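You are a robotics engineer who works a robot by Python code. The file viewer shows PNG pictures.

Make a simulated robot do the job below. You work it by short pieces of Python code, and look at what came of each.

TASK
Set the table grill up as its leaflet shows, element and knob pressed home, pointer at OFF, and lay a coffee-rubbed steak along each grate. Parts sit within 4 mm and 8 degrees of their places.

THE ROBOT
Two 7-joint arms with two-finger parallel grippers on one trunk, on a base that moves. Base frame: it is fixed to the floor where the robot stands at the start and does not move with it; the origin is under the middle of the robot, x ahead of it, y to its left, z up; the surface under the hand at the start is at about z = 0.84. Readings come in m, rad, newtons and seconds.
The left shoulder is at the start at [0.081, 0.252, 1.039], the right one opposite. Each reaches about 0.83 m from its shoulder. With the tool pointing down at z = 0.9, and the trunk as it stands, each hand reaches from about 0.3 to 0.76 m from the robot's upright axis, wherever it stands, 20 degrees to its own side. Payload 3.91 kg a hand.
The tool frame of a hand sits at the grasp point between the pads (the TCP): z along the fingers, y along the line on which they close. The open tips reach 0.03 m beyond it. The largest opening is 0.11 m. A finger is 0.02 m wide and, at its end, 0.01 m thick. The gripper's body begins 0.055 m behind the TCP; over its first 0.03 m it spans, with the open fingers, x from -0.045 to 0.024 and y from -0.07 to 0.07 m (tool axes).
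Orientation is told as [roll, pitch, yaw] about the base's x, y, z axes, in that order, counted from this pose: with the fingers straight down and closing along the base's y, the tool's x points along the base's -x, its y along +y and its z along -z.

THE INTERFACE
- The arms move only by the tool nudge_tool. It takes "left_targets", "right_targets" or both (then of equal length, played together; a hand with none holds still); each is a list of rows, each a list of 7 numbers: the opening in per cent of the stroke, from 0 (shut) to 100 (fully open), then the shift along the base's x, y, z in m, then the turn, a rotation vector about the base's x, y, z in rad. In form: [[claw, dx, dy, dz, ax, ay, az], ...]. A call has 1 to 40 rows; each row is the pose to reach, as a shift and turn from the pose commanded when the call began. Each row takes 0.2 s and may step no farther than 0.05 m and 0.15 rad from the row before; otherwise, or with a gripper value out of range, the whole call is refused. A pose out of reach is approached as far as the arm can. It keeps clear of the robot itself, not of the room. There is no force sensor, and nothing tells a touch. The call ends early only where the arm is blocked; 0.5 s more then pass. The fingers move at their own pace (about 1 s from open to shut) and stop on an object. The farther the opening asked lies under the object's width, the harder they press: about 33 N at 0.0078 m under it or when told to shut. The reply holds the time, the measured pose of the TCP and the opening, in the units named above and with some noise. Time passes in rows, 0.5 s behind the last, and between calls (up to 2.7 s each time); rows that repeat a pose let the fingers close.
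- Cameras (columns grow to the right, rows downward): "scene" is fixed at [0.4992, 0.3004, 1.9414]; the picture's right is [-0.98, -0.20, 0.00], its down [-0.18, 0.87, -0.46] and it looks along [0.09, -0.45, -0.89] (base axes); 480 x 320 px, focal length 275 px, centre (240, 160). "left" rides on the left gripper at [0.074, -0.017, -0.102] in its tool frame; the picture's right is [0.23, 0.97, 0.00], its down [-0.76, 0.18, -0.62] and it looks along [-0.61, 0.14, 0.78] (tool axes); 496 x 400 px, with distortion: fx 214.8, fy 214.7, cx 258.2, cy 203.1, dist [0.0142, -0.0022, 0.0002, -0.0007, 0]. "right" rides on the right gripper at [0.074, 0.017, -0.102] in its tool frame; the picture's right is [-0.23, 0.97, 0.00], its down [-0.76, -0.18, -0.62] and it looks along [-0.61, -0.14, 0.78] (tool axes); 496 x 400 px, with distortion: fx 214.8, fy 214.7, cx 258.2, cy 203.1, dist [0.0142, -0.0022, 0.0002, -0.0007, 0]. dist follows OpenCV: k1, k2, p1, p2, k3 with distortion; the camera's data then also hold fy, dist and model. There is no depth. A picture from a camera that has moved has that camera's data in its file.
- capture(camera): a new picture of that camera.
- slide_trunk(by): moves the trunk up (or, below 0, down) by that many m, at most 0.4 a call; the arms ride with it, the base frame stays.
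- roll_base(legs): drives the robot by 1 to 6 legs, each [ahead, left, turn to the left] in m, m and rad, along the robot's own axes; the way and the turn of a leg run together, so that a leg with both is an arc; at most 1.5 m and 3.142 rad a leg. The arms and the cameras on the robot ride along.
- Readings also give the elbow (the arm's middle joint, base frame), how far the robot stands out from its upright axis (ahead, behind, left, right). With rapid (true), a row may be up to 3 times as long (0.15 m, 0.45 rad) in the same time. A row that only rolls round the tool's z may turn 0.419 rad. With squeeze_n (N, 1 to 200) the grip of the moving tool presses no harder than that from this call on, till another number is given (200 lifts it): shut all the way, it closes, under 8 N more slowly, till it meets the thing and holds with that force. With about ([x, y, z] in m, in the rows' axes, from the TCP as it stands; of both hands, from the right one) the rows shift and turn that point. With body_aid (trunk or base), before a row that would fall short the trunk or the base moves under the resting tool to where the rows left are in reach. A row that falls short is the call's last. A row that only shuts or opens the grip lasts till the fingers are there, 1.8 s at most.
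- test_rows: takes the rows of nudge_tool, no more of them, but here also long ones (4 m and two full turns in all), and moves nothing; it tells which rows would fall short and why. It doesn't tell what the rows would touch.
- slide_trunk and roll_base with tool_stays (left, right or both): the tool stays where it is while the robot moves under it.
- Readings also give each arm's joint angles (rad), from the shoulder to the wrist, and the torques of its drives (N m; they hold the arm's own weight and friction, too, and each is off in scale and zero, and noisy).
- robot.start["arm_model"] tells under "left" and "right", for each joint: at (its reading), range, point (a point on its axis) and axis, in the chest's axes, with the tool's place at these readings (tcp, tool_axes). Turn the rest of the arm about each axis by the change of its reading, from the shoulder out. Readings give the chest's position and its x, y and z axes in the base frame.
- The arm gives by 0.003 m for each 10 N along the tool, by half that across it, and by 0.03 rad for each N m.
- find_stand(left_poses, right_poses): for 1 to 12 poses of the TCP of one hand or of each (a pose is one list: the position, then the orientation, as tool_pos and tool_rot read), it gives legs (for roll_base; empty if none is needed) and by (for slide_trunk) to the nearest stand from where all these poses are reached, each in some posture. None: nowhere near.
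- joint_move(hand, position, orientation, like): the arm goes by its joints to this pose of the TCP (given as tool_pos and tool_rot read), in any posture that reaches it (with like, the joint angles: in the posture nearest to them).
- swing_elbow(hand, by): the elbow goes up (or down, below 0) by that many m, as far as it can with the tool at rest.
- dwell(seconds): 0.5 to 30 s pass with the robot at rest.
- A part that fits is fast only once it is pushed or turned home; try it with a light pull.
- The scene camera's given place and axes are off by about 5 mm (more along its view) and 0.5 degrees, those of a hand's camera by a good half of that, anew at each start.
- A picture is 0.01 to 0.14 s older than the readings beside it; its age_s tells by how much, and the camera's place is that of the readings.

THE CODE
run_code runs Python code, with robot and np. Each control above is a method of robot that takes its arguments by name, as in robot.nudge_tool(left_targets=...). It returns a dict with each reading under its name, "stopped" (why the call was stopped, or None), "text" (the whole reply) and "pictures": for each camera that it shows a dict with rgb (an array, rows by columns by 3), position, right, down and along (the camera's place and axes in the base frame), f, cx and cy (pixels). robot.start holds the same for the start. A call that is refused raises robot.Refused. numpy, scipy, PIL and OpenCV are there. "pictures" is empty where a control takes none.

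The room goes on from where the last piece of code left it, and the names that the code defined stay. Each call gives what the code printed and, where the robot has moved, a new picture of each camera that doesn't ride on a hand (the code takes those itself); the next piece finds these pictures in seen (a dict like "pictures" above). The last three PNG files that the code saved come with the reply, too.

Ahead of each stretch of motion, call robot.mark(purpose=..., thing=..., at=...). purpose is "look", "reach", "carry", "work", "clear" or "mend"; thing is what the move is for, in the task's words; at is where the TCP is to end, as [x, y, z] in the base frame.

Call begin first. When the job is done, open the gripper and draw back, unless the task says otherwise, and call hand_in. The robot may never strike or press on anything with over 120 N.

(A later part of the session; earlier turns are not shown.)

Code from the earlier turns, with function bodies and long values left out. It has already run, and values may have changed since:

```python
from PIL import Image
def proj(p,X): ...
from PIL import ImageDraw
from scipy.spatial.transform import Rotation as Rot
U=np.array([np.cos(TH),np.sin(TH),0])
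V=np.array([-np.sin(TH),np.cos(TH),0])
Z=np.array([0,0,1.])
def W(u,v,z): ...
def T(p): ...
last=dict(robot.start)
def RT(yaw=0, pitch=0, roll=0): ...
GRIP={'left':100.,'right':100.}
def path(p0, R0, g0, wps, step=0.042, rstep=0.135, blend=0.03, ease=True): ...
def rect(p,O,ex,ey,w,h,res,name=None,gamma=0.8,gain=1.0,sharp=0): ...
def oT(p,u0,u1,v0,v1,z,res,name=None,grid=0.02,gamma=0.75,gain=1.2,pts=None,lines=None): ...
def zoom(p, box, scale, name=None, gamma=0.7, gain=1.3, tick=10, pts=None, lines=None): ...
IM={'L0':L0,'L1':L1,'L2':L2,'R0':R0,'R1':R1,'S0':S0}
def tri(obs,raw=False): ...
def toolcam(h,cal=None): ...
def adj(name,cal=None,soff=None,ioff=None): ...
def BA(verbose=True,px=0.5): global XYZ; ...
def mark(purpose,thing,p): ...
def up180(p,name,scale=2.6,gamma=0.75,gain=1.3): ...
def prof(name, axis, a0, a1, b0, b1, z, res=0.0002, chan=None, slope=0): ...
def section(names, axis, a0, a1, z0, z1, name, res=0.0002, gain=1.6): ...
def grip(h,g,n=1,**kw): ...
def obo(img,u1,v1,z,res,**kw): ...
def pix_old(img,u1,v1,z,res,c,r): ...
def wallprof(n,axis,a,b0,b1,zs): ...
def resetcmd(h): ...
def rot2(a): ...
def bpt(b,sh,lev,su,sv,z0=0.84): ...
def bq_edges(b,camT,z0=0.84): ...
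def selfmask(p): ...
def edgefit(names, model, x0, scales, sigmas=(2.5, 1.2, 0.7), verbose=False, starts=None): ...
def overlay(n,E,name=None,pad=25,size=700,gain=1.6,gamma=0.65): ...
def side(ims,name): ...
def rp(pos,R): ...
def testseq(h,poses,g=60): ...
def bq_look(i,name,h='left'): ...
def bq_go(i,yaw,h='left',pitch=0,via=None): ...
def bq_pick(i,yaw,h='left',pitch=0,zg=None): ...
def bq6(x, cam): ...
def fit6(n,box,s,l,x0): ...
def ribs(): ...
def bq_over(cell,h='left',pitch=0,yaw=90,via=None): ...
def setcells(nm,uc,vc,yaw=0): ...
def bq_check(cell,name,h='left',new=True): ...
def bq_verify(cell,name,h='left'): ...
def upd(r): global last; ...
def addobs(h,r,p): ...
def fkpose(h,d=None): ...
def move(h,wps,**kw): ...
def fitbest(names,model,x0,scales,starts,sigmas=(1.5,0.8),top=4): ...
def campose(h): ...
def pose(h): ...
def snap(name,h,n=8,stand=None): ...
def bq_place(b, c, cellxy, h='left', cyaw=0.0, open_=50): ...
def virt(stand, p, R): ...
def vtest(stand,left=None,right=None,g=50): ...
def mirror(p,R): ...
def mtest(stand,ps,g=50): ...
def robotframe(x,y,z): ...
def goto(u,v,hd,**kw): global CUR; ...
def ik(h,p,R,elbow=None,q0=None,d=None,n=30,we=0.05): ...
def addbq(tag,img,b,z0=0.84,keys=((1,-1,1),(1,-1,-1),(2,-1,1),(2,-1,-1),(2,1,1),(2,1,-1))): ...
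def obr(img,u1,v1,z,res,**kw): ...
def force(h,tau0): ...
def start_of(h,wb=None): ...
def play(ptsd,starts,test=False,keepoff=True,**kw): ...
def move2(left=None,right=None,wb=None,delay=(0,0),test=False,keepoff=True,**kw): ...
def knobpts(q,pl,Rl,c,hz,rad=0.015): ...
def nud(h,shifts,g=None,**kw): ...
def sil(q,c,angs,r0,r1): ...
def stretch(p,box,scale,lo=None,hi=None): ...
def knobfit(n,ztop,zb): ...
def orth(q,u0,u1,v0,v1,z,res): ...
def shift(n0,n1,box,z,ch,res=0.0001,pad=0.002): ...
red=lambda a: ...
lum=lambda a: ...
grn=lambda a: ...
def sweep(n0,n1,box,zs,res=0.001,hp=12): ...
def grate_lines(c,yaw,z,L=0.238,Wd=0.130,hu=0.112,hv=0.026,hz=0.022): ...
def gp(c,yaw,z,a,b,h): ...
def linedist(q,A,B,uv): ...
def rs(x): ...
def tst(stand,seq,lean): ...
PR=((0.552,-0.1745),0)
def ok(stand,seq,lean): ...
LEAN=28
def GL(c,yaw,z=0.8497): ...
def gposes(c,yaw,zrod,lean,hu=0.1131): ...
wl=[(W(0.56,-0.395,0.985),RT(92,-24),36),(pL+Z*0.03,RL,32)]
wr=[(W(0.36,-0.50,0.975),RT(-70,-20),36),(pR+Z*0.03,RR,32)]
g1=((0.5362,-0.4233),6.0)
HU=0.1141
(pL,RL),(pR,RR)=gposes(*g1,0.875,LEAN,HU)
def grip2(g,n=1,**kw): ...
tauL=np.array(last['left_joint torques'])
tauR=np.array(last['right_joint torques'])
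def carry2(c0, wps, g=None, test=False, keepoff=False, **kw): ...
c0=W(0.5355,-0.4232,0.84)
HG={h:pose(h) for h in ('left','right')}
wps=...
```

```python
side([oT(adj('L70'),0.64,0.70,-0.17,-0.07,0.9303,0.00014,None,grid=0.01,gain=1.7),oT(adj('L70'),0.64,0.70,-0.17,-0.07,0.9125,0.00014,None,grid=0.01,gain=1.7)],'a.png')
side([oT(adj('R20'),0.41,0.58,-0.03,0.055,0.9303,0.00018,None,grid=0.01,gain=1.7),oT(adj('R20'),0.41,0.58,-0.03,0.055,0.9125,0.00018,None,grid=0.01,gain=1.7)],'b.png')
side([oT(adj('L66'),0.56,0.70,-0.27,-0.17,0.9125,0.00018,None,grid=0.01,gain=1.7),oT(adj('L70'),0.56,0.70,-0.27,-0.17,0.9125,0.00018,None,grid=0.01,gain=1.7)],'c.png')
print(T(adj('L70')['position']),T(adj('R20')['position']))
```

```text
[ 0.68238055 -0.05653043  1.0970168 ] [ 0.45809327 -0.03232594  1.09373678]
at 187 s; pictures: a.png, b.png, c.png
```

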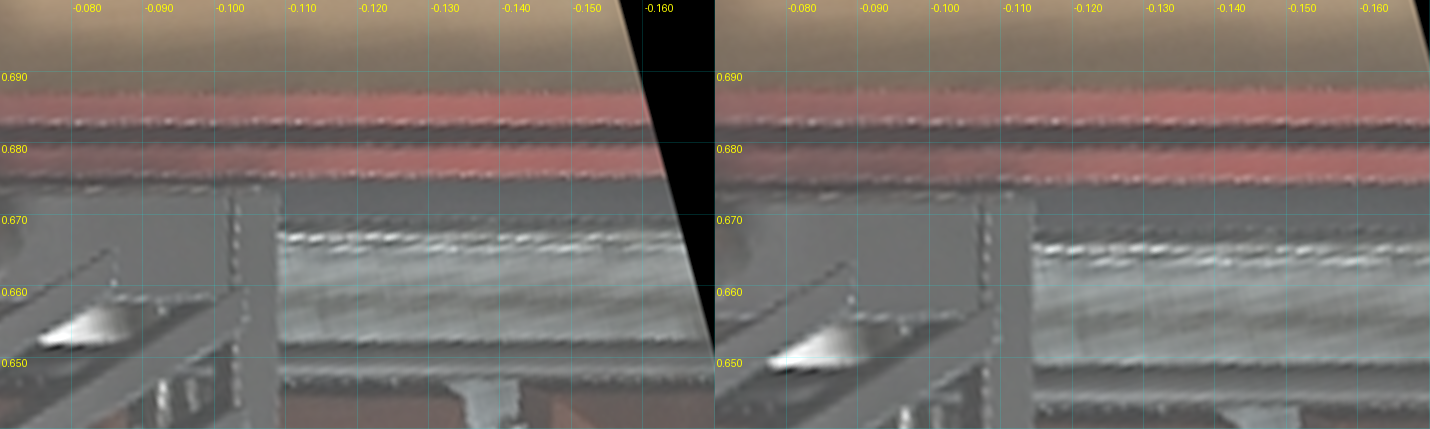

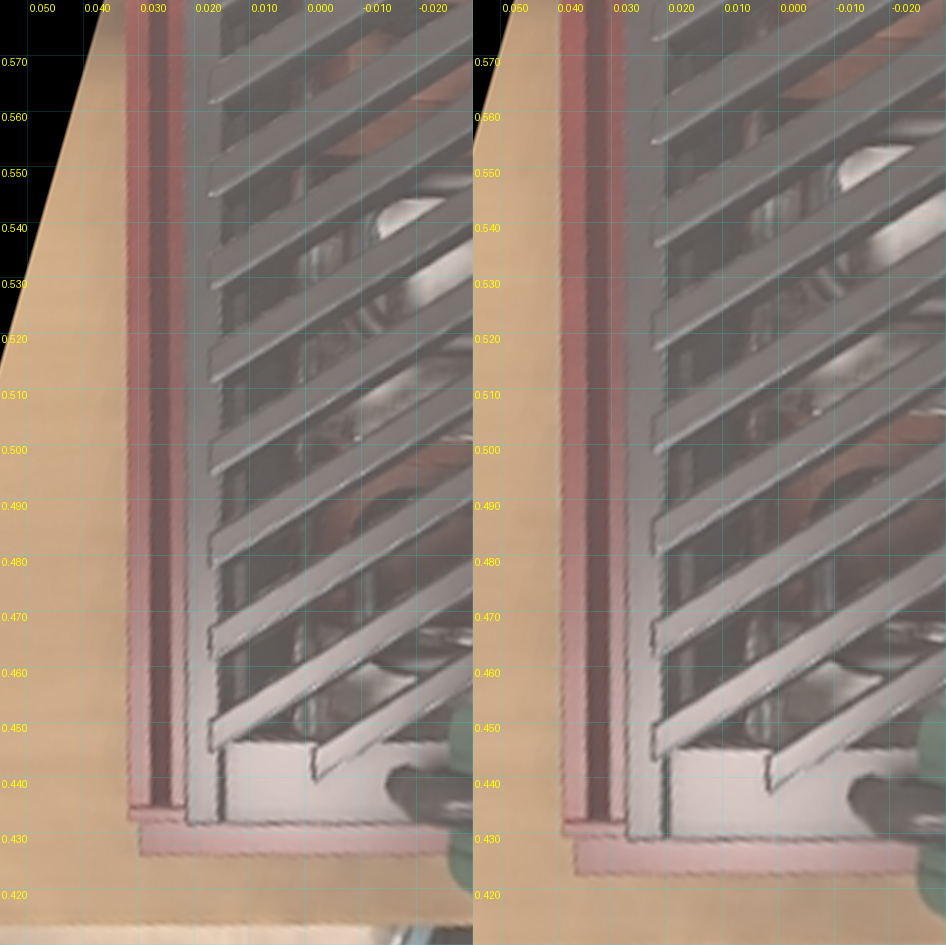

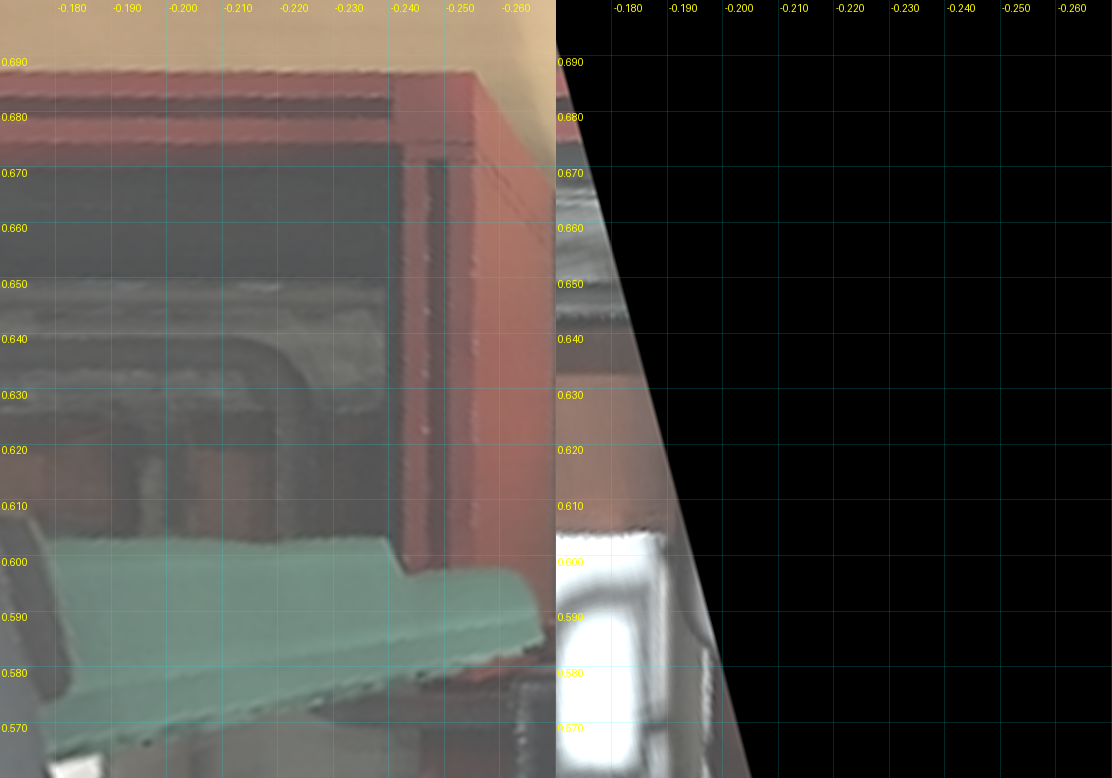

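```python
tauL=np.array(last['left_joint torques']); tauR=np.array(last['right_joint torques'])
c0=W(0.5527,-0.0437,0.9205); c1=W(0.5521,-0.0413,0.9205)
carry2(c0,[(c1-Z*0.004,0,0.008),(c1-Z*0.0195,0,0.008)])
print(force('left',tauL),force('right',tauR))
for h in ('left','right'): print(h,'bottom z',pose(h)[0][2]-HG[h][0][2]+0.84)
snap('L71','left'); snap('R21','right')
side([oT(adj('L71'),0.62,0.70,-0.17,-0.07,0.9125,0.00016,None,grid=0.01,gain=1.7),oT(adj('R21'),0.41,0.52,-0.03,0.055,0.9125,0.00016,None,grid=0.01,gain=1.7)],'a.png')
```

```text
left 4 rows t 188.1 T [ 0.6647 -0.0351  0.9529] err mm [-0.4  0.2  1.4] off [-0.4  0.8  2.3] roterr [-0.1   0.08 -0.07] w 0.0077 elbowT [0.548 0.329 1.046] 
   q [1.981, 1.185, -1.19, 2.007, -1.381, 1.346, -0.312] tau [12.72, 2.18, 8.65, -0.69, 0.02, -0.67, -0.09]
right 4 rows t 188.1 T [ 0.4378 -0.0465  0.9504] err mm [-0.2  0.2  1.8] off [ 0.4 -0.   0.2] roterr [-0.1  -0.15 -0.  ] w 0.0078 elbowT [ 0.378 -0.44   1.112] 
   q [2.286, -0.024, -1.51, 1.883, -1.356, 1.096, -0.115] tau [14.75, 1.31, 9.21, -0.9, 0.14, -0.83, 0.07]
(array([ 1.8, -0.4, -2.3]), array([-0.06,  0.06, -0.27])) (array([-1.7,  0.9, -1.9]), array([ 0.13, -0.22, -0.27]))
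left bottom z 0.902378330404784
right bottom z 0.9028167192979833
at 188 s; pictures: scene, a.png
```

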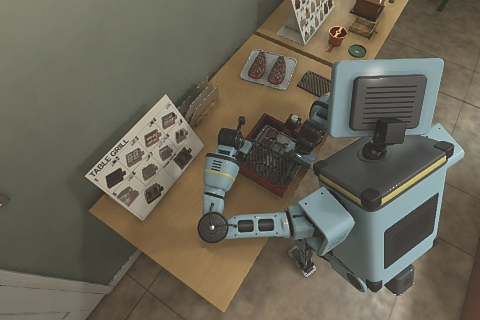

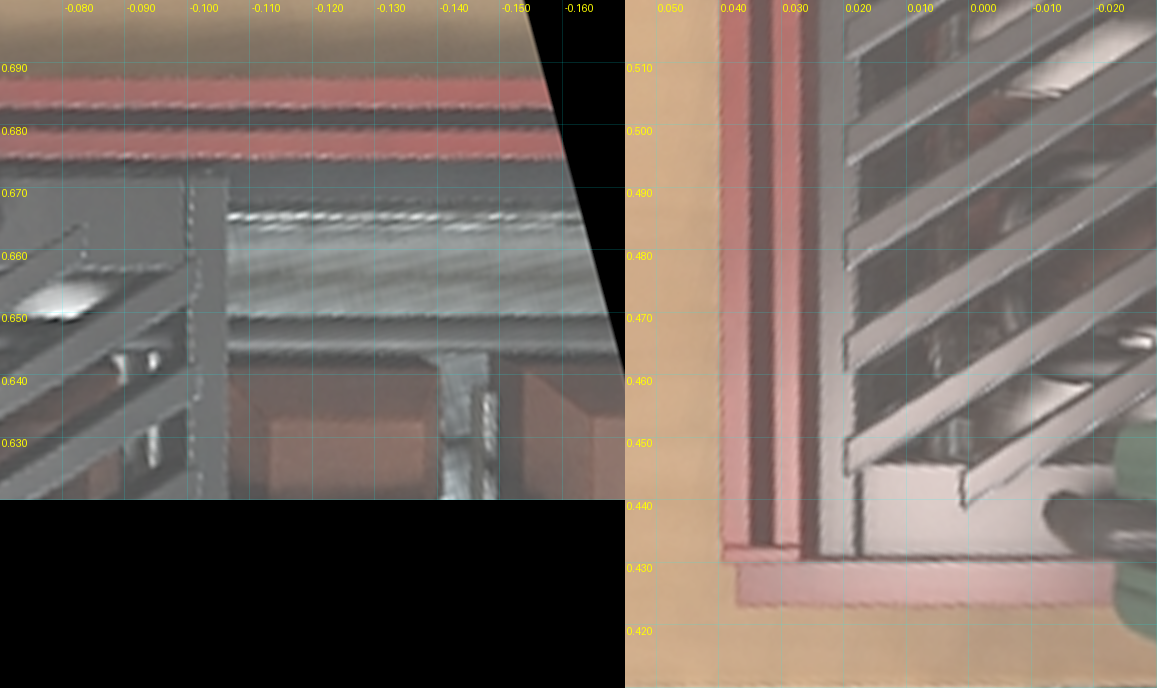

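```python
pl,Rl=pose('left'); pr,Rr=pose('right')
mark('clear','first grate',pl+Z*0.05)
grip2(26)
move2(left=[(pl+Z*0.03,None,30,0.02),(pl+Z*0.05-V*0.02,None,32)],right=[(pr+Z*0.03,None,30,0.02),(pr+Z*0.05-V*0.02,None,32)],wb=1.0)
snap('L72','left'); snap('R22','right')
g2=((0.5357,-0.609),-2.8)
for v in (-0.22,-0.23,-0.24,-0.25,-0.26): print(v,ok((0.10,v,-25),[g2+(0.93,),g2+(0.875,),g2+(0.99,),PR+(0.99,),PR+(0.937,)],LEAN),ok((0.10,v,-25),[g2+(0.93,),g2+(0.875,),g2+(0.99,),PR+(0.99,),PR+(0.937,)],32))
side([oT(adj('L72'),0.60,0.70,-0.17,-0.03,0.9125,0.0002,None,grid=0.01,gain=1.7),oT(adj('R22'),0.41,0.54,-0.07,0.055,0.9125,0.0002,None,grid=0.01,gain=1.7)],'a.png')
```

```text
grip 26 w 0.0288 0.0286 t 188.6 None [array([ 0.664 , -0.0356,  0.9515]), array([ 0.4377, -0.0467,  0.9498])]
left 4 rows t 189.9 T [ 0.6658 -0.0536  1.0034] err mm [1.1 1.5 0.5] off [-0.   1.8  1.5] roterr [-0.03  0.06  0.07] w 0.0355 elbowT [0.561 0.304 1.058] 
   q [2.07, 1.098, -1.14, 1.946, -1.337, 1.457, -0.25] tau [13.67, 0.61, 7.84, -0.83, 0.24, -0.4, 0.01]
right 4 rows t 189.9 T [ 0.4367 -0.0657  0.9996] err mm [-1.2  0.8 -0.8] off [-0.9  0.7 -1.1] roterr [-0.13 -0.03 -0.04] w 0.0351 elbowT [ 0.366 -0.456  1.13 ] 
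   q [2.339, 0.028, -1.41, 1.88, -1.257, 1.183, -0.145] tau [14.11, 0.73, 7.57, -1.6, 0.11, -0.45, -0.01]
-0.22 L .
-0.23 . .
-0.24 . .
-0.25 . .
-0.26 . .
at 190 s; pictures: scene, a.png
```

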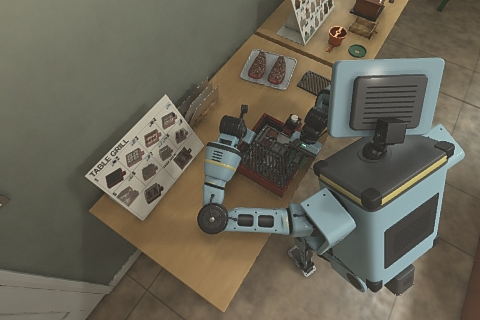

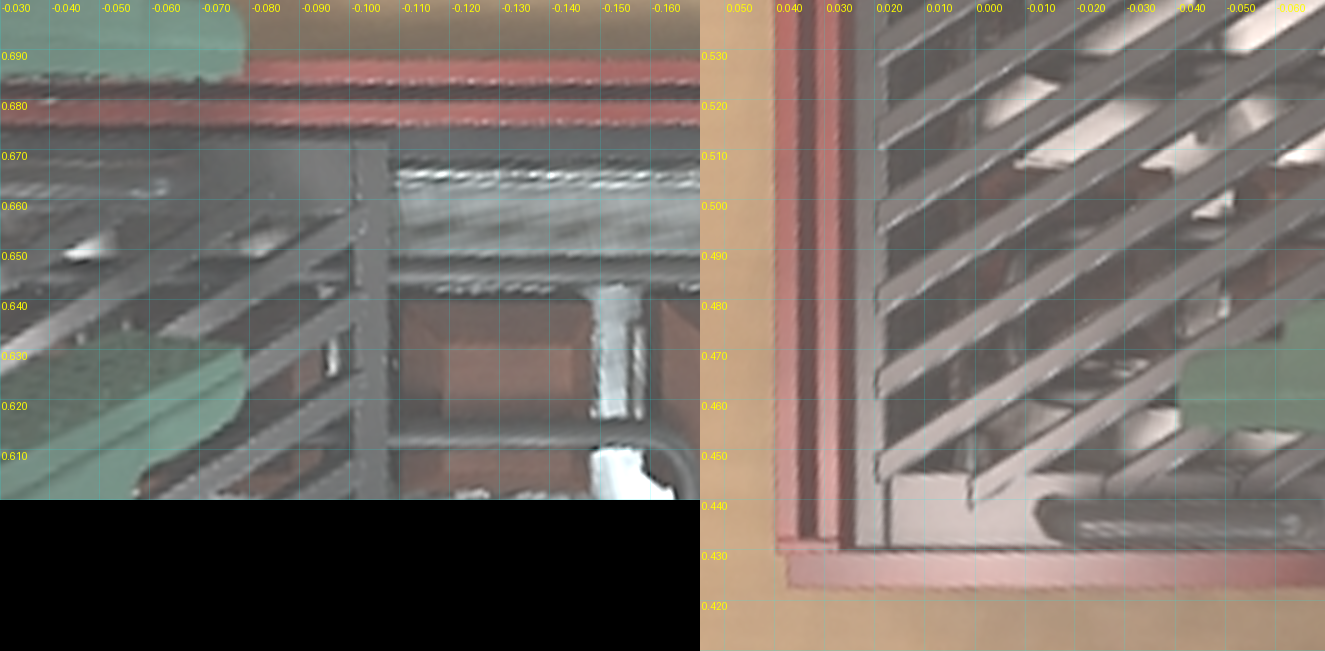

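```python
(pL,RL),(pR,RR)=gposes(*g2,0.875,LEAN,HU)
mark('reach','second grate',pL)
goto(0.10,-0.248,-25)
snap('L73','left'); snap('R23','right')
wl=[(W(0.655,-0.42,0.995),None,32),(pL+Z*0.045+V*0.03,RL,32),(pL+Z*0.03,RL,32,0.03)]
wr=[(W(0.43,-0.43,0.995),None,32),(pR+Z*0.045+V*0.03,RR,32),(pR+Z*0.03,RR,32,0.03)]
move2(left=wl,right=wr)
snap('L74','left'); snap('R24','right')
def GL(c,yaw,z=0.8497): return grate_lines(c,np.radians(yaw),z,0.2417,0.1304,HU,0.025,0.0253)
side([zoom(adj('L74'),(130,60,390,240),2.7,None,gain=1.6,lines=GL(*g2),tick=20).rotate(180),zoom(adj('R24'),(130,60,390,240),2.7,None,gain=1.6,lines=GL(*g2),tick=20).rotate(180)],'a.png')
side([oT(adj('L74'),0.61,0.69,-0.655,-0.575,0.875,0.00013,None,grid=0.01,gain=1.6,lines=[GL(*g2)[1][1:3]]),oT(adj('R24'),0.38,0.46,-0.645,-0.565,0.875,0.00013,None,grid=0.01,gain=1.6,lines=[GL(*g2)[2][1:3]])],'b.png')
up180(IM['L74'],'c.png')
```

```text
leg [ 0.075  -0.1604  0.0114]
stand [ 0.0988 -0.2489  0.    ] -24.79 stopped None t 192.1 chest [0.0433, -0.3128, 1.0712]
left [ 0.6638 -0.2264  1.0026] [-0.2 27.8 90.4]
right [ 0.4351 -0.2411  0.9998] [ -0.1  27.8 -89.5]
left 11 rows t 194.7 T [ 0.6489 -0.6088  0.917 ] err mm [-1.1 -1.3 -1.3] off [-1.1 -1.3 -1.3] roterr [ 0.14 -0.09  0.05] w 0.0355 elbowT [ 0.562 -0.228  1.045] 
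   q [2.066, -0.024, -1.342, 0.927, -1.641, 1.243, -0.267] tau [21.14, 0.31, 6.39, 1.67, 0.08, -0.55, 0.07]
right 11 rows t 194.7 T [ 0.4213 -0.6116  0.9171] err mm [-0.  -1.1 -1.1] off [-0.  -1.1 -1.1] roterr [ 0.22 -0.03 -0.06] w 0.0351 elbowT [ 0.139 -0.834  1.048] 
   q [2.035, 0.988, -1.377, 1.983, -1.173, 1.412, -0.976] tau [14.54, -0.29, 7.2, 0.13, 0.35, -0.12, 0.05]
at 195 s; pictures: scene, a.png, b.png, c.png
```

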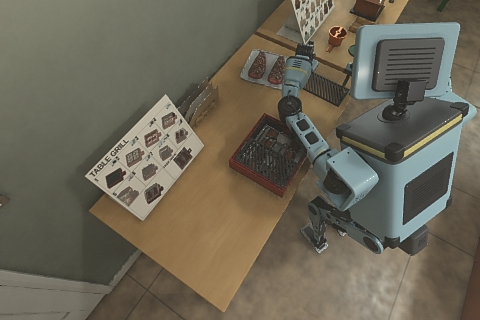

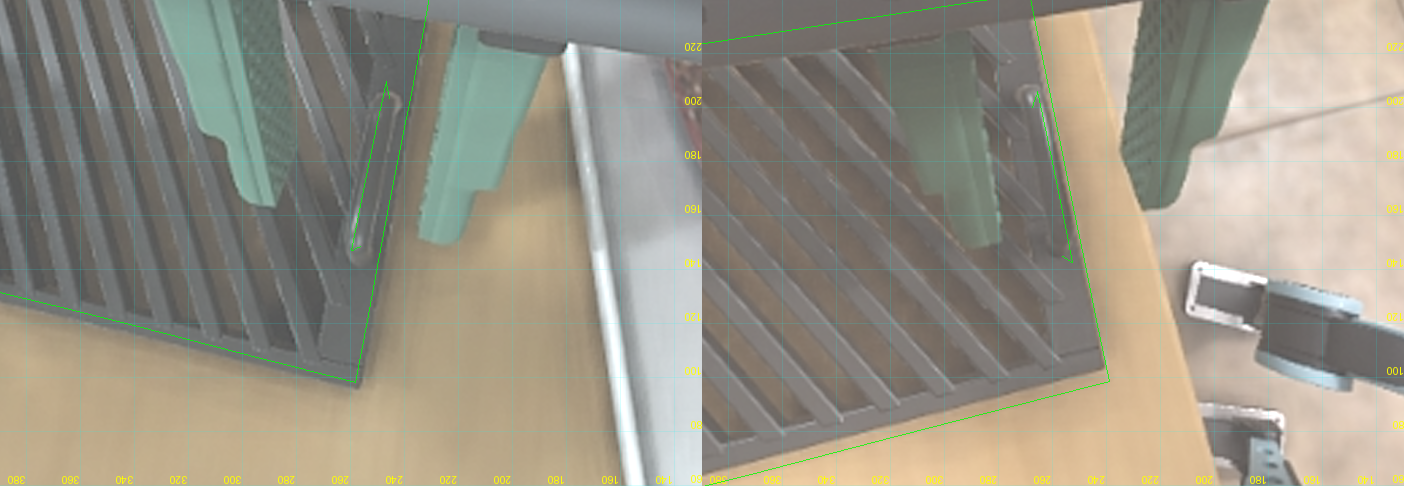

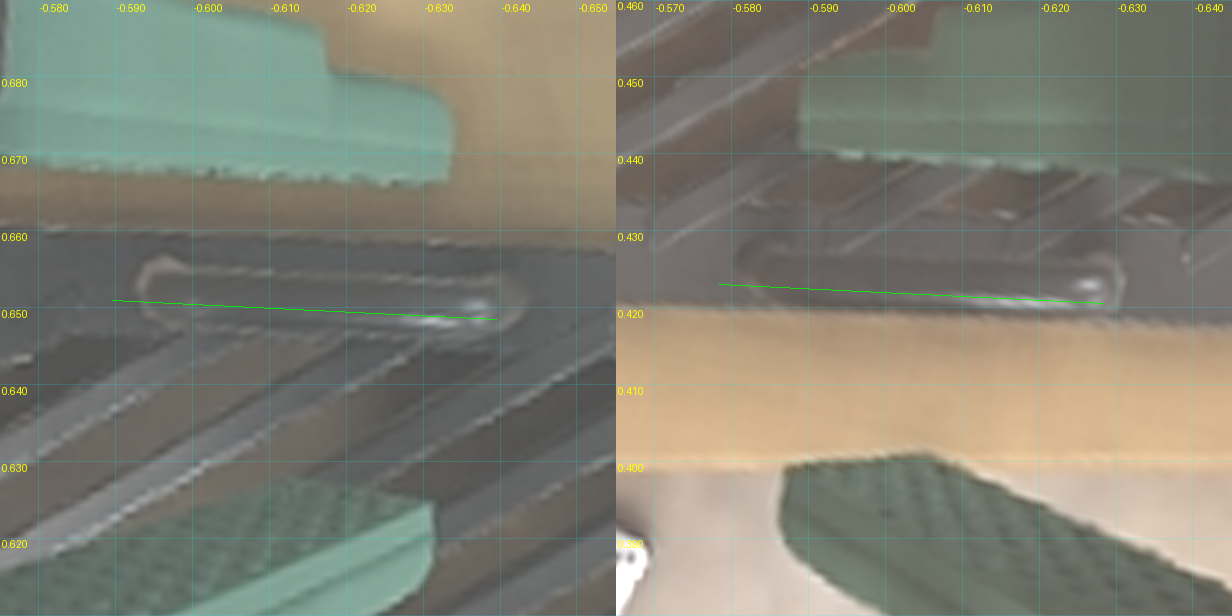

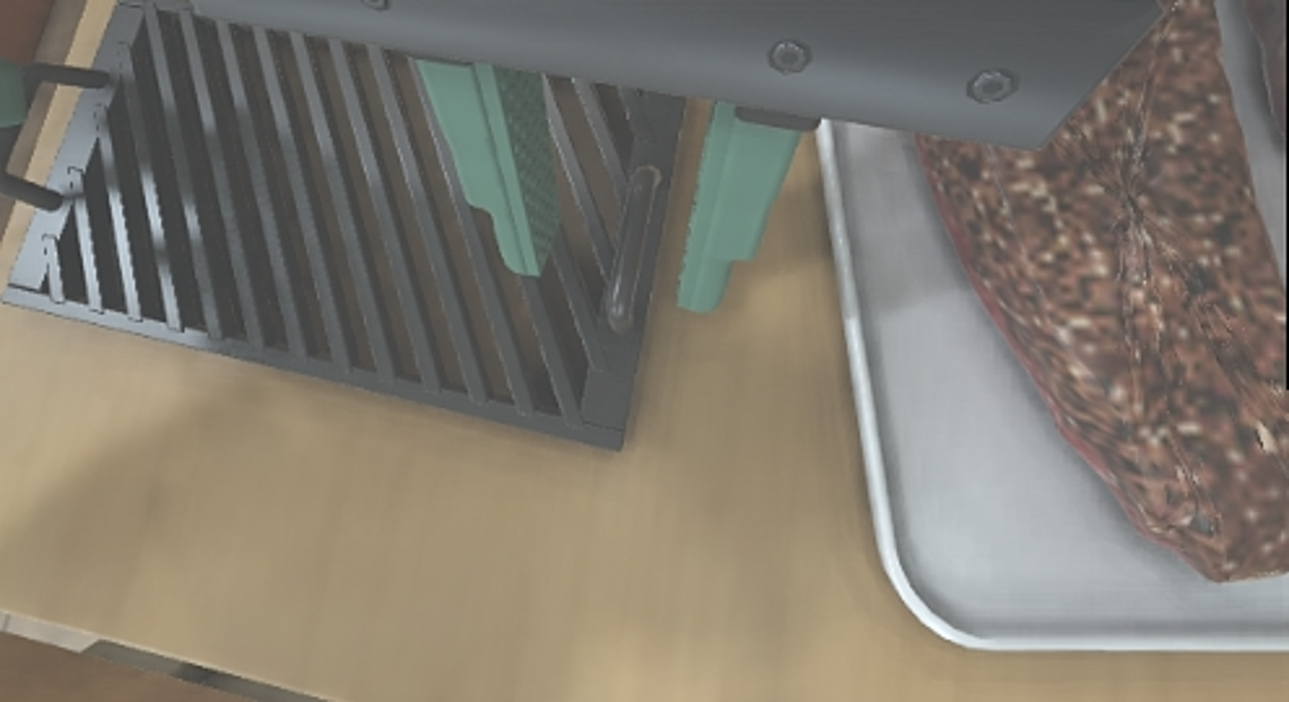

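```python
g2=((0.5368,-0.612),-3.0); HU=0.1138
(pL,RL),(pR,RR)=gposes(*g2,0.875,LEAN,HU)
mark('reach','second grate',pL)
move2(left=[(pL,RL,24,0.015)],right=[(pR,RR,24,0.015)],wb=0.7)
tauL=np.array(last['left_joint torques']); tauR=np.array(last['right_joint torques'])
grip2(0); print(force('left',tauL),force('right',tauR))
snap('L75','left'); snap('R25','right')
side([zoom(adj('L75'),(130,60,390,240),2.7,None,gain=1.6,lines=GL(*g2),tick=20).rotate(180),zoom(adj('R25'),(130,60,390,240),2.7,None,gain=1.6,lines=GL(*g2),tick=20).rotate(180)],'a.png')
c0=W(0.5365,-0.612,0.84)
HG={h:pose(h) for h in ('left','right')}
wps=[(c0+Z*0.025,0,0.02),(W(0.538,-0.57,0.915),0.5),(W(0.543,-0.43,0.958),1.5),(W(0.551,-0.24,0.957),3),(W(0.552,-0.185,0.945),3),(W(0.552,-0.1765,0.922),3,0.02)]
carry2(c0,wps,test=True)
```

```text
left 3 rows t 196.1 T [ 0.6505 -0.6123  0.8896] err mm [-0.3 -1.4  1.4] off [-1.2 -2.5  0.3] roterr [-0.15  0.2   0.09] w 0.0263 elbowT [ 0.557 -0.228  1.033] 
   q [2.025, -0.035, -1.356, 0.899, -1.655, 1.201, -0.293] tau [21.22, -0.67, 6.33, 1.28, 0.17, -0.45, -0.03]
right 3 rows t 196.1 T [ 0.4227 -0.6127  0.8884] err mm [-0.1  0.4  0.2] off [-0.1 -0.6 -0.8] roterr [ 0.14 -0.02  0.24] w 0.0258 elbowT [ 0.141 -0.836  1.036] 
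   q [1.977, 0.988, -1.398, 1.977, -1.223, 1.37, -1.005] tau [14.8, 1.23, 7.39, 1.05, 0.49, -0.24, 0.0]
grip 0 w 0.0077 0.0076 t 196.9 None [array([ 0.6503, -0.6124,  0.8896]), array([ 0.4226, -0.6127,  0.8885])]
(array([-0.7,  2.3, -0.2]), array([-0.48, -0.27,  0.12])) (array([ 2.9,  0.3, -0.9]), array([0.01, 0.42, 0.2 ]))
16 rows: every row is in reach
at 197 s; pictures: scene, a.png
```

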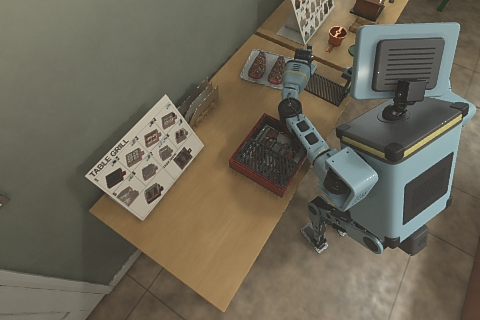

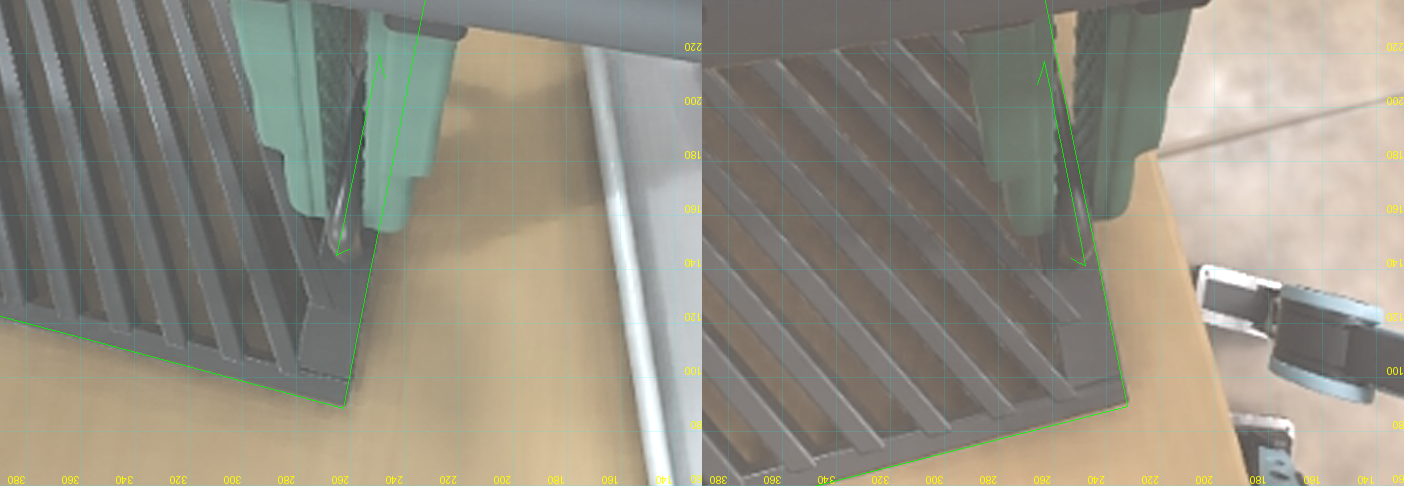

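```python
mark('carry','second grate',HG['left'][0]+W(0.552,-0.1745,0.9025)-c0)
carry2(c0,wps)
snap('L76','left'); snap('R26','right')
zt=np.mean([pose(h)[0][2]-HG[h][0][2] for h in ('left','right')])+0.8497; print(zt)
side([oT(adj('L76'),0.58,0.70,-0.27,-0.19,zt,0.00016,None,grid=0.01,gain=1.7),oT(adj('L76'),0.58,0.70,-0.27,-0.19,0.9125,0.00016,None,grid=0.01,gain=1.7)],'a.png')
side([oT(adj('R26'),0.41,0.53,-0.15,-0.07,zt,0.00016,None,grid=0.01,gain=1.7),oT(adj('R26'),0.41,0.53,-0.15,-0.07,0.9122,0.00016,None,grid=0.01,gain=1.7)],'b.png')
```

```text
left 16 rows t 200.6 T [ 0.6669 -0.1685  0.9713] err mm [ 1.2  2.4 -0.4] off [-0.2 -0.1 -0.1] roterr [-0.17  0.27  0.12] w 0.0077 elbowT [0.515 0.18  1.054] 
   q [1.972, 1.285, -1.134, 1.993, -1.292, 1.393, -0.407] tau [13.13, 3.87, 9.59, -1.34, -0.44, -0.44, -0.34]
right 16 rows t 200.6 T [ 0.4384 -0.1821  0.9693] err mm [ 0.2  1.  -1.1] off [-0.1  0.5 -1.9] roterr [-0.12 -0.02  0.27] w 0.0076 elbowT [ 0.389 -0.574  1.125] 
   q [2.325, -0.141, -1.48, 1.777, -1.332, 1.107, -0.098] tau [14.5, 1.86, 9.46, -0.42, 0.71, -0.12, 0.29]
0.9309430351687245
at 201 s; pictures: scene, a.png, b.png
```

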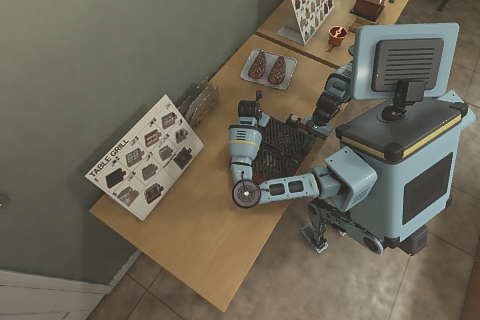

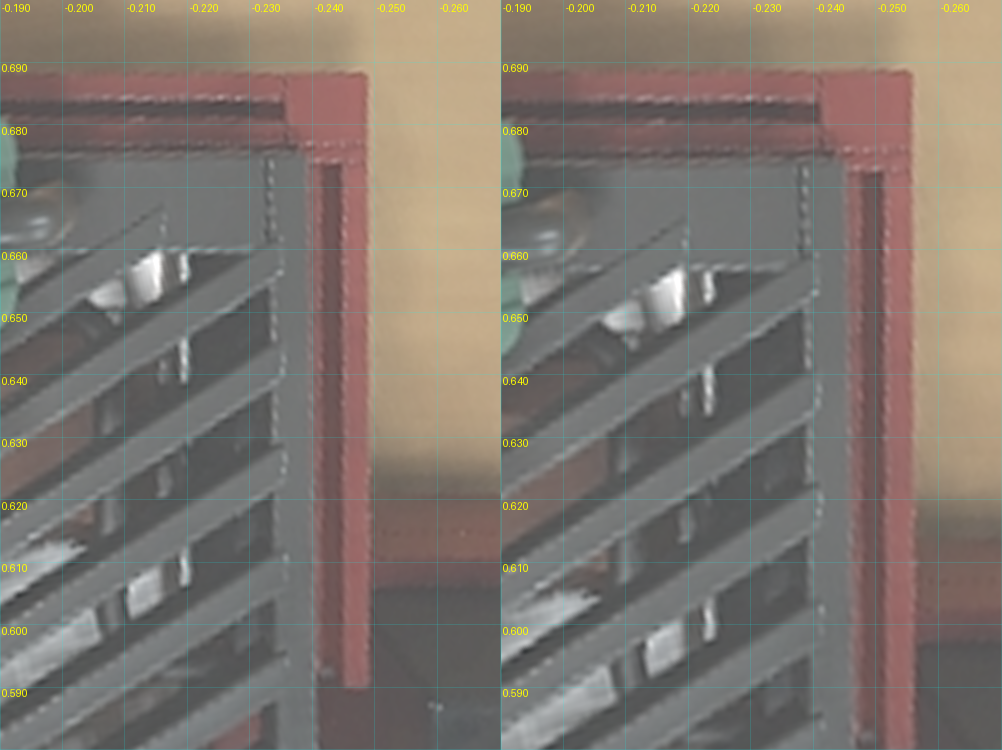

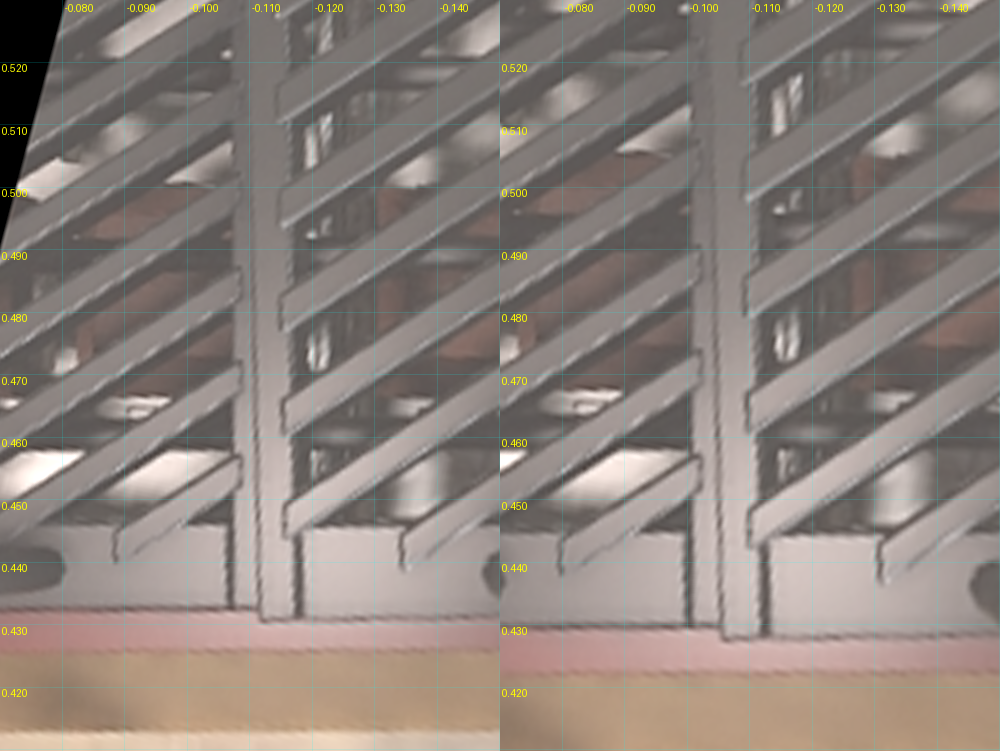

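```python
tauL=np.array(last['left_joint torques']); tauR=np.array(last['right_joint torques'])
c0=W(0.5527,-0.175,zt-0.0097); c1=c0-U*0.0001+V*0.0003
carry2(c0,[(c1-Z*0.004,-1.15,0.004),(c1-Z*(zt-0.0097-0.901),-1.15,0.008)])
print(force('left',tauL),force('right',tauR))
for h in ('left','right'): print(h,'bottom z',pose(h)[0][2]-HG[h][0][2]+0.84)
snap('L77','left'); snap('R27','right')
side([oT(adj('L77'),0.58,0.70,-0.27,-0.19,0.9125,0.00016,None,grid=0.01,gain=1.7),oT(adj('R27'),0.41,0.53,-0.15,-0.07,0.9125,0.00016,None,grid=0.01,gain=1.7)],'a.png')
```

```text
left 4 rows t 201.8 T [ 0.6675 -0.1714  0.9517] err mm [ 0.6 -0.9  0.7] off [ 0.4 -1.   0.6] roterr [ 0.18 -0.11  0.12] w 0.0077 elbowT [0.516 0.178 1.05 ] 
   q [1.932, 1.286, -1.148, 2.002, -1.318, 1.354, -0.435] tau [11.86, 3.1, 8.76, -2.08, -0.57, -0.48, -0.32]
right 4 rows t 201.8 T [ 0.4388 -0.1814  0.9504] err mm [ 0.6 -1.8  1.3] off [ 0.5 -1.4 -0.6] roterr [ 0.18  0.04 -0.01] w 0.0076 elbowT [ 0.385 -0.577  1.117] 
   q [2.302, -0.145, -1.52, 1.792, -1.375, 1.07, -0.065] tau [13.95, 1.86, 9.07, -0.26, 0.64, -0.21, 0.29]
(array([ 3.5, -2.1, -2.7]), array([ 0.13,  0.46, -0.22])) (array([-0.2, -0.2, -1.8]), array([ 0.29, -0.1 , -0.04]))
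left bottom z 0.9020681833381765
right bottom z 0.9019285563268623
at 202 s; pictures: scene, a.png
```

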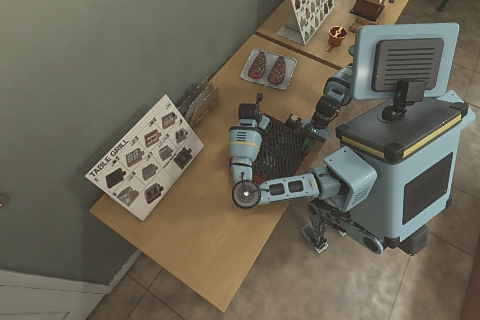

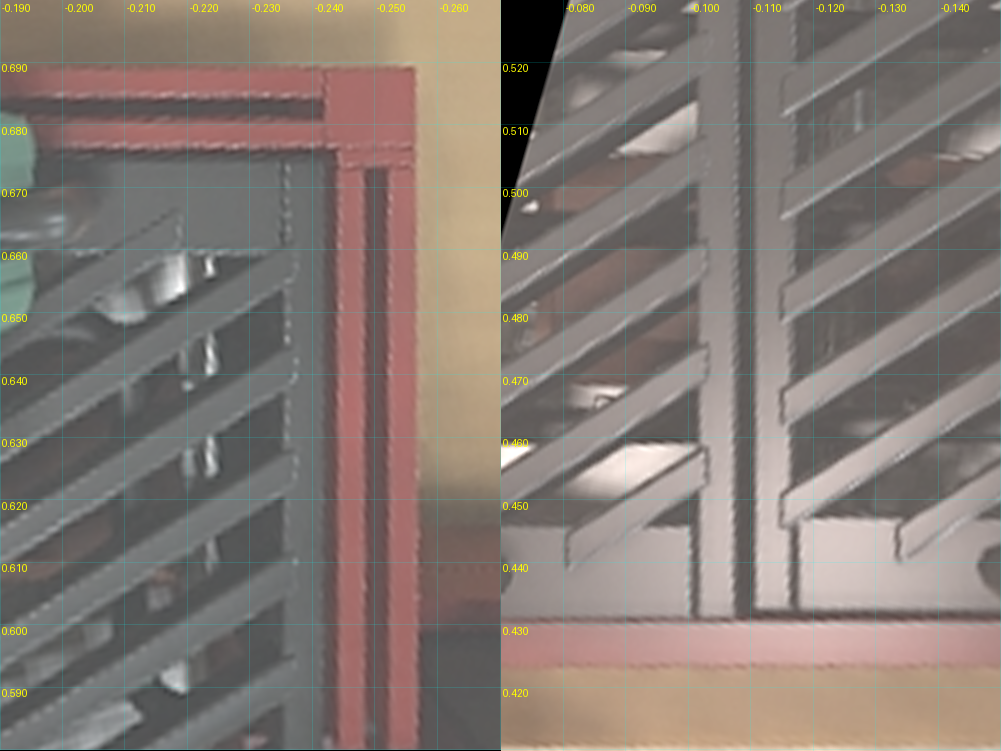

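```python
cand=[]
for n in IM:
    if n=='tmp': continue
    q=adj(n) if n!='S0' else IM[n]; cnt=0
    for X in [W(0.954,-0.26,0.85),W(0.954,-0.02,0.85),W(0.954,-0.14,0.937),W(0.954,-0.26,0.937),W(0.954,-0.14,0.86),W(1.025,-0.27,0.937),W(1.025,-0.01,0.937)]:
        if (X-q['position'])@q['along']<0.02: continue
        x,y=proj(q,X)
        if 0<x<496 and 0<y<(215 if 60<x<430 else 330): cnt+=1
    if cnt>=3: cand.append((n,cnt))
print(cand)
up180(IM['L76'],'a.png'); up180(IM['L73'],'b.png')
p=robot.capture(camera='scene')['pictures']['scene']; zoom(p,(165,65,235,135),12,'c.png',gain=1.6,tick=0)
```

```text
[('L2', 4), ('S0', 7), ('L3', 6), ('R3', 4), ('R16', 3)]
at 202 s; pictures: a.png, b.png, c.png
```

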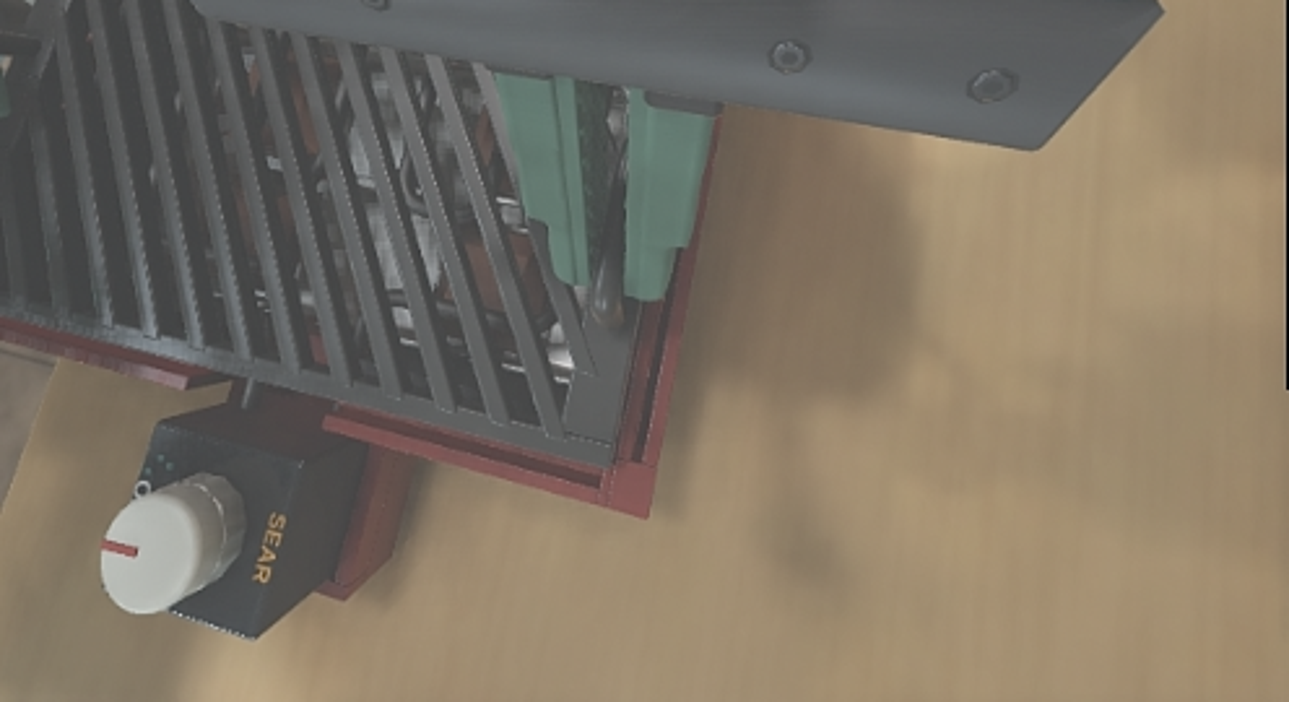

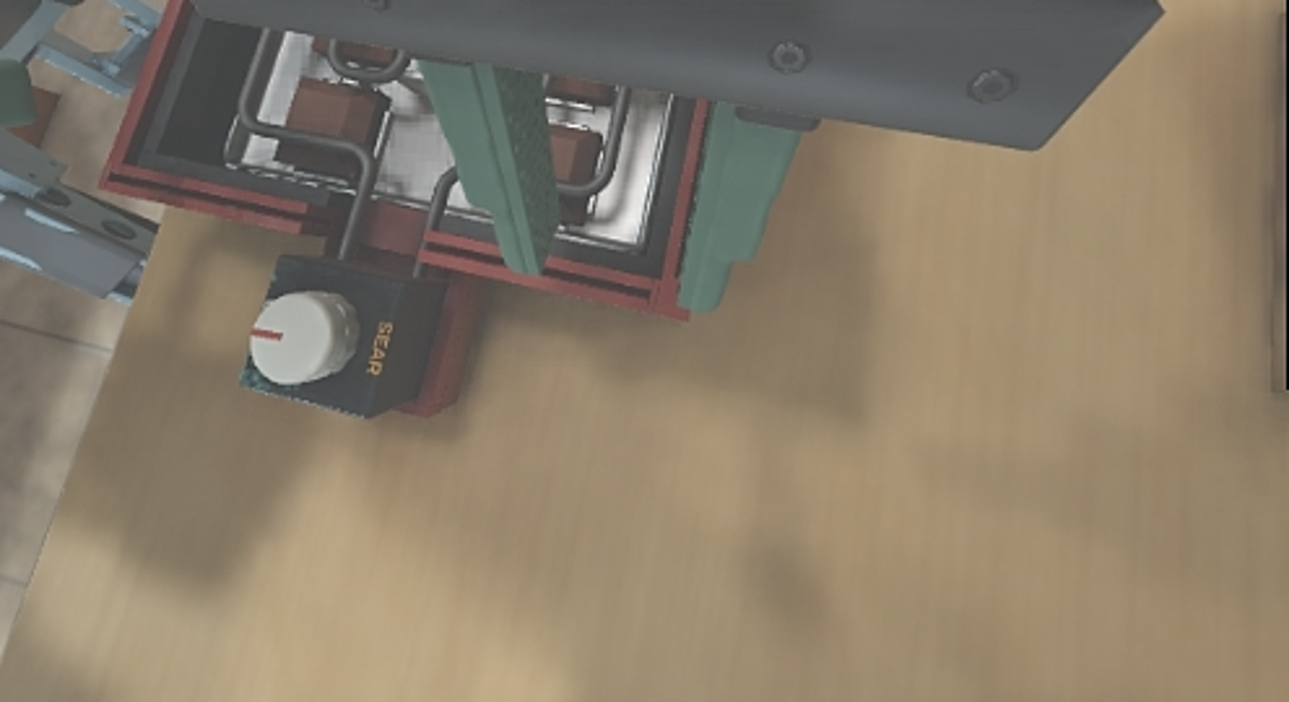

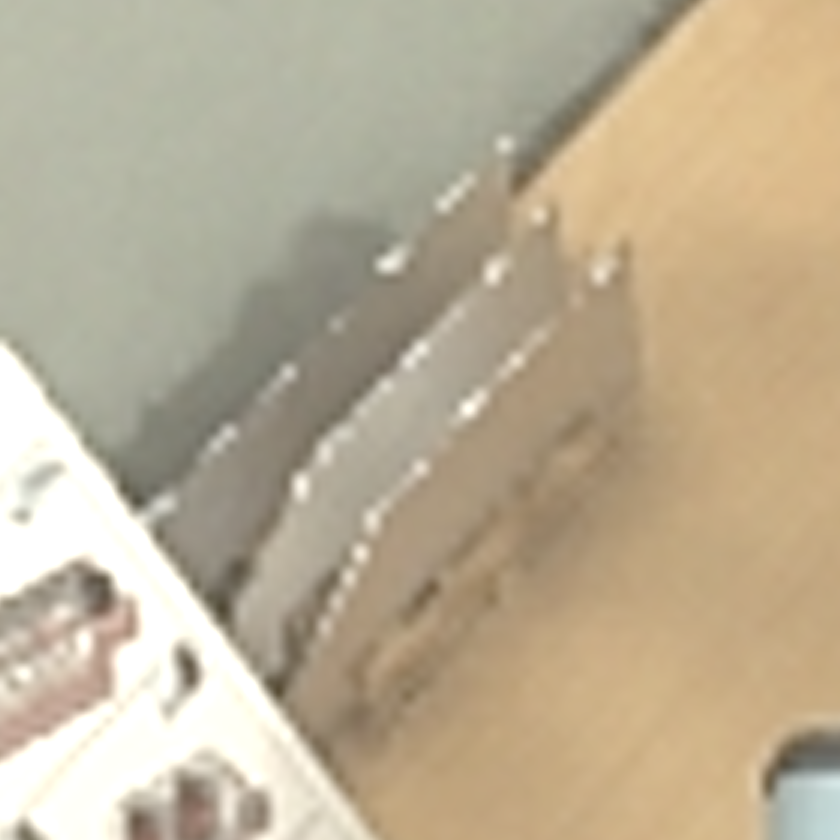

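```python
def vplane(q,u,v0,v1,z0,z1,res,gain=1.5,grid=0.02,lines=None):
    im=rect(q,W(u,v1,z1),-V,-Z,v1-v0,z1-z0,res,None,gain=gain); d=ImageDraw.Draw(im,'RGBA')
    for z in np.arange(np.ceil(z0/grid)*grid,z1,grid): r=(z1-z)/res; d.line([(0,r),(im.width,r)],fill=(0,255,255,50)); d.text((2,r),'%.3f'%z,fill=(255,255,0))
    for v in np.arange(np.ceil(v0/grid)*grid,v1,grid): c=(v1-v)/res; d.line([(c,0),(c,im.height)],fill=(0,255,255,50)); d.text((c+2,2),'%.2f'%v,fill=(255,255,0))
    for l in (lines or []): d.line([((v1-a)/res,(z1-b)/res) for a,b in l],fill=(0,255,0,200))
    return im
ims=[vplane(adj(n),0.954,-0.32,0.03,0.82,0.98,0.0005) for n in ('L2','L3','R3','R16')]
M=Image.new('RGB',(1400,640))
for i,im in enumerate(ims): M.paste(im,(700*(i%2),320*(i//2)))
M.save('a.png')
side([zoom(IM['R4'],(280,60,496,260),3.2,None,gain=1.4,tick=20).rotate(180),zoom(IM['R5'],(280,60,496,260),3.2,None,gain=1.4,tick=20).rotate(180)],'b.png')
print(last['chest axes'],last['chest position'],{k:v for k,v in last.items() if 'stands' in k or 'trunk' in k})
print([ (j['range']) for j in robot.start['arm_model']['left']['joints']] if 'joints' in robot.start['arm_model']['left'] else robot.start['arm_model']['left'])
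```

```text
[[0.5821, -0.612, -0.5354], [0.7246, 0.6892, -0.0001], [0.369, -0.3879, 0.8446]] [0.043, -0.3125, 1.0713] {'trunk travel left (down, up)': [-0.322, 0.192], 'stands out': [0.529, 0.312, 0.636, 0.314]}
{'at': [2.52793, 0.18518, -1.18578, 1.53188, -1.18543, 2.00992, -1.6331], 'range': [[-1.15192, 2.96706], [-0.40143, 2.56563], [-2.56563, 2.56563], [0.03491, 2.51327], [-2.86234, 2.86234], [-2.00713, 2.00713], [-3.00197, 3.00197]], 'point': [[0.02, 0.182, 0.0], [0.02, 0.252, 0.0], [0.0765, 0.2704, 0.0802], [0.2021, 0.2859, 0.2781], [0.201, 0.2038, 0.3398], [0.162, 0.0151, 0.4206], [0.1924, 0.0151, 0.3748]], 'axis': [[0.0, -1.0, 0.0], [-0.8175, 0.0, 0.5759], [-0.5661, -0.1841, -0.8035], [0.7975, -0.3692, -0.4772], [0.1866, 0.9031, -0.3868], [0.8314, 0.0646, 0.5519], [-0.553, 0.0003, 0.8332]], 'slides': [False, False, False, False, False, False, False], 'tcp': [0.2671, 0.015, 0.2623], 'tool_axes': [[-0.8332, -0.0024, -0.553], [-0.0018, 1.0, -0.0016], [0.553, -0.0003, -0.8332]]}
at 202 s; pictures: a.png, b.png
```

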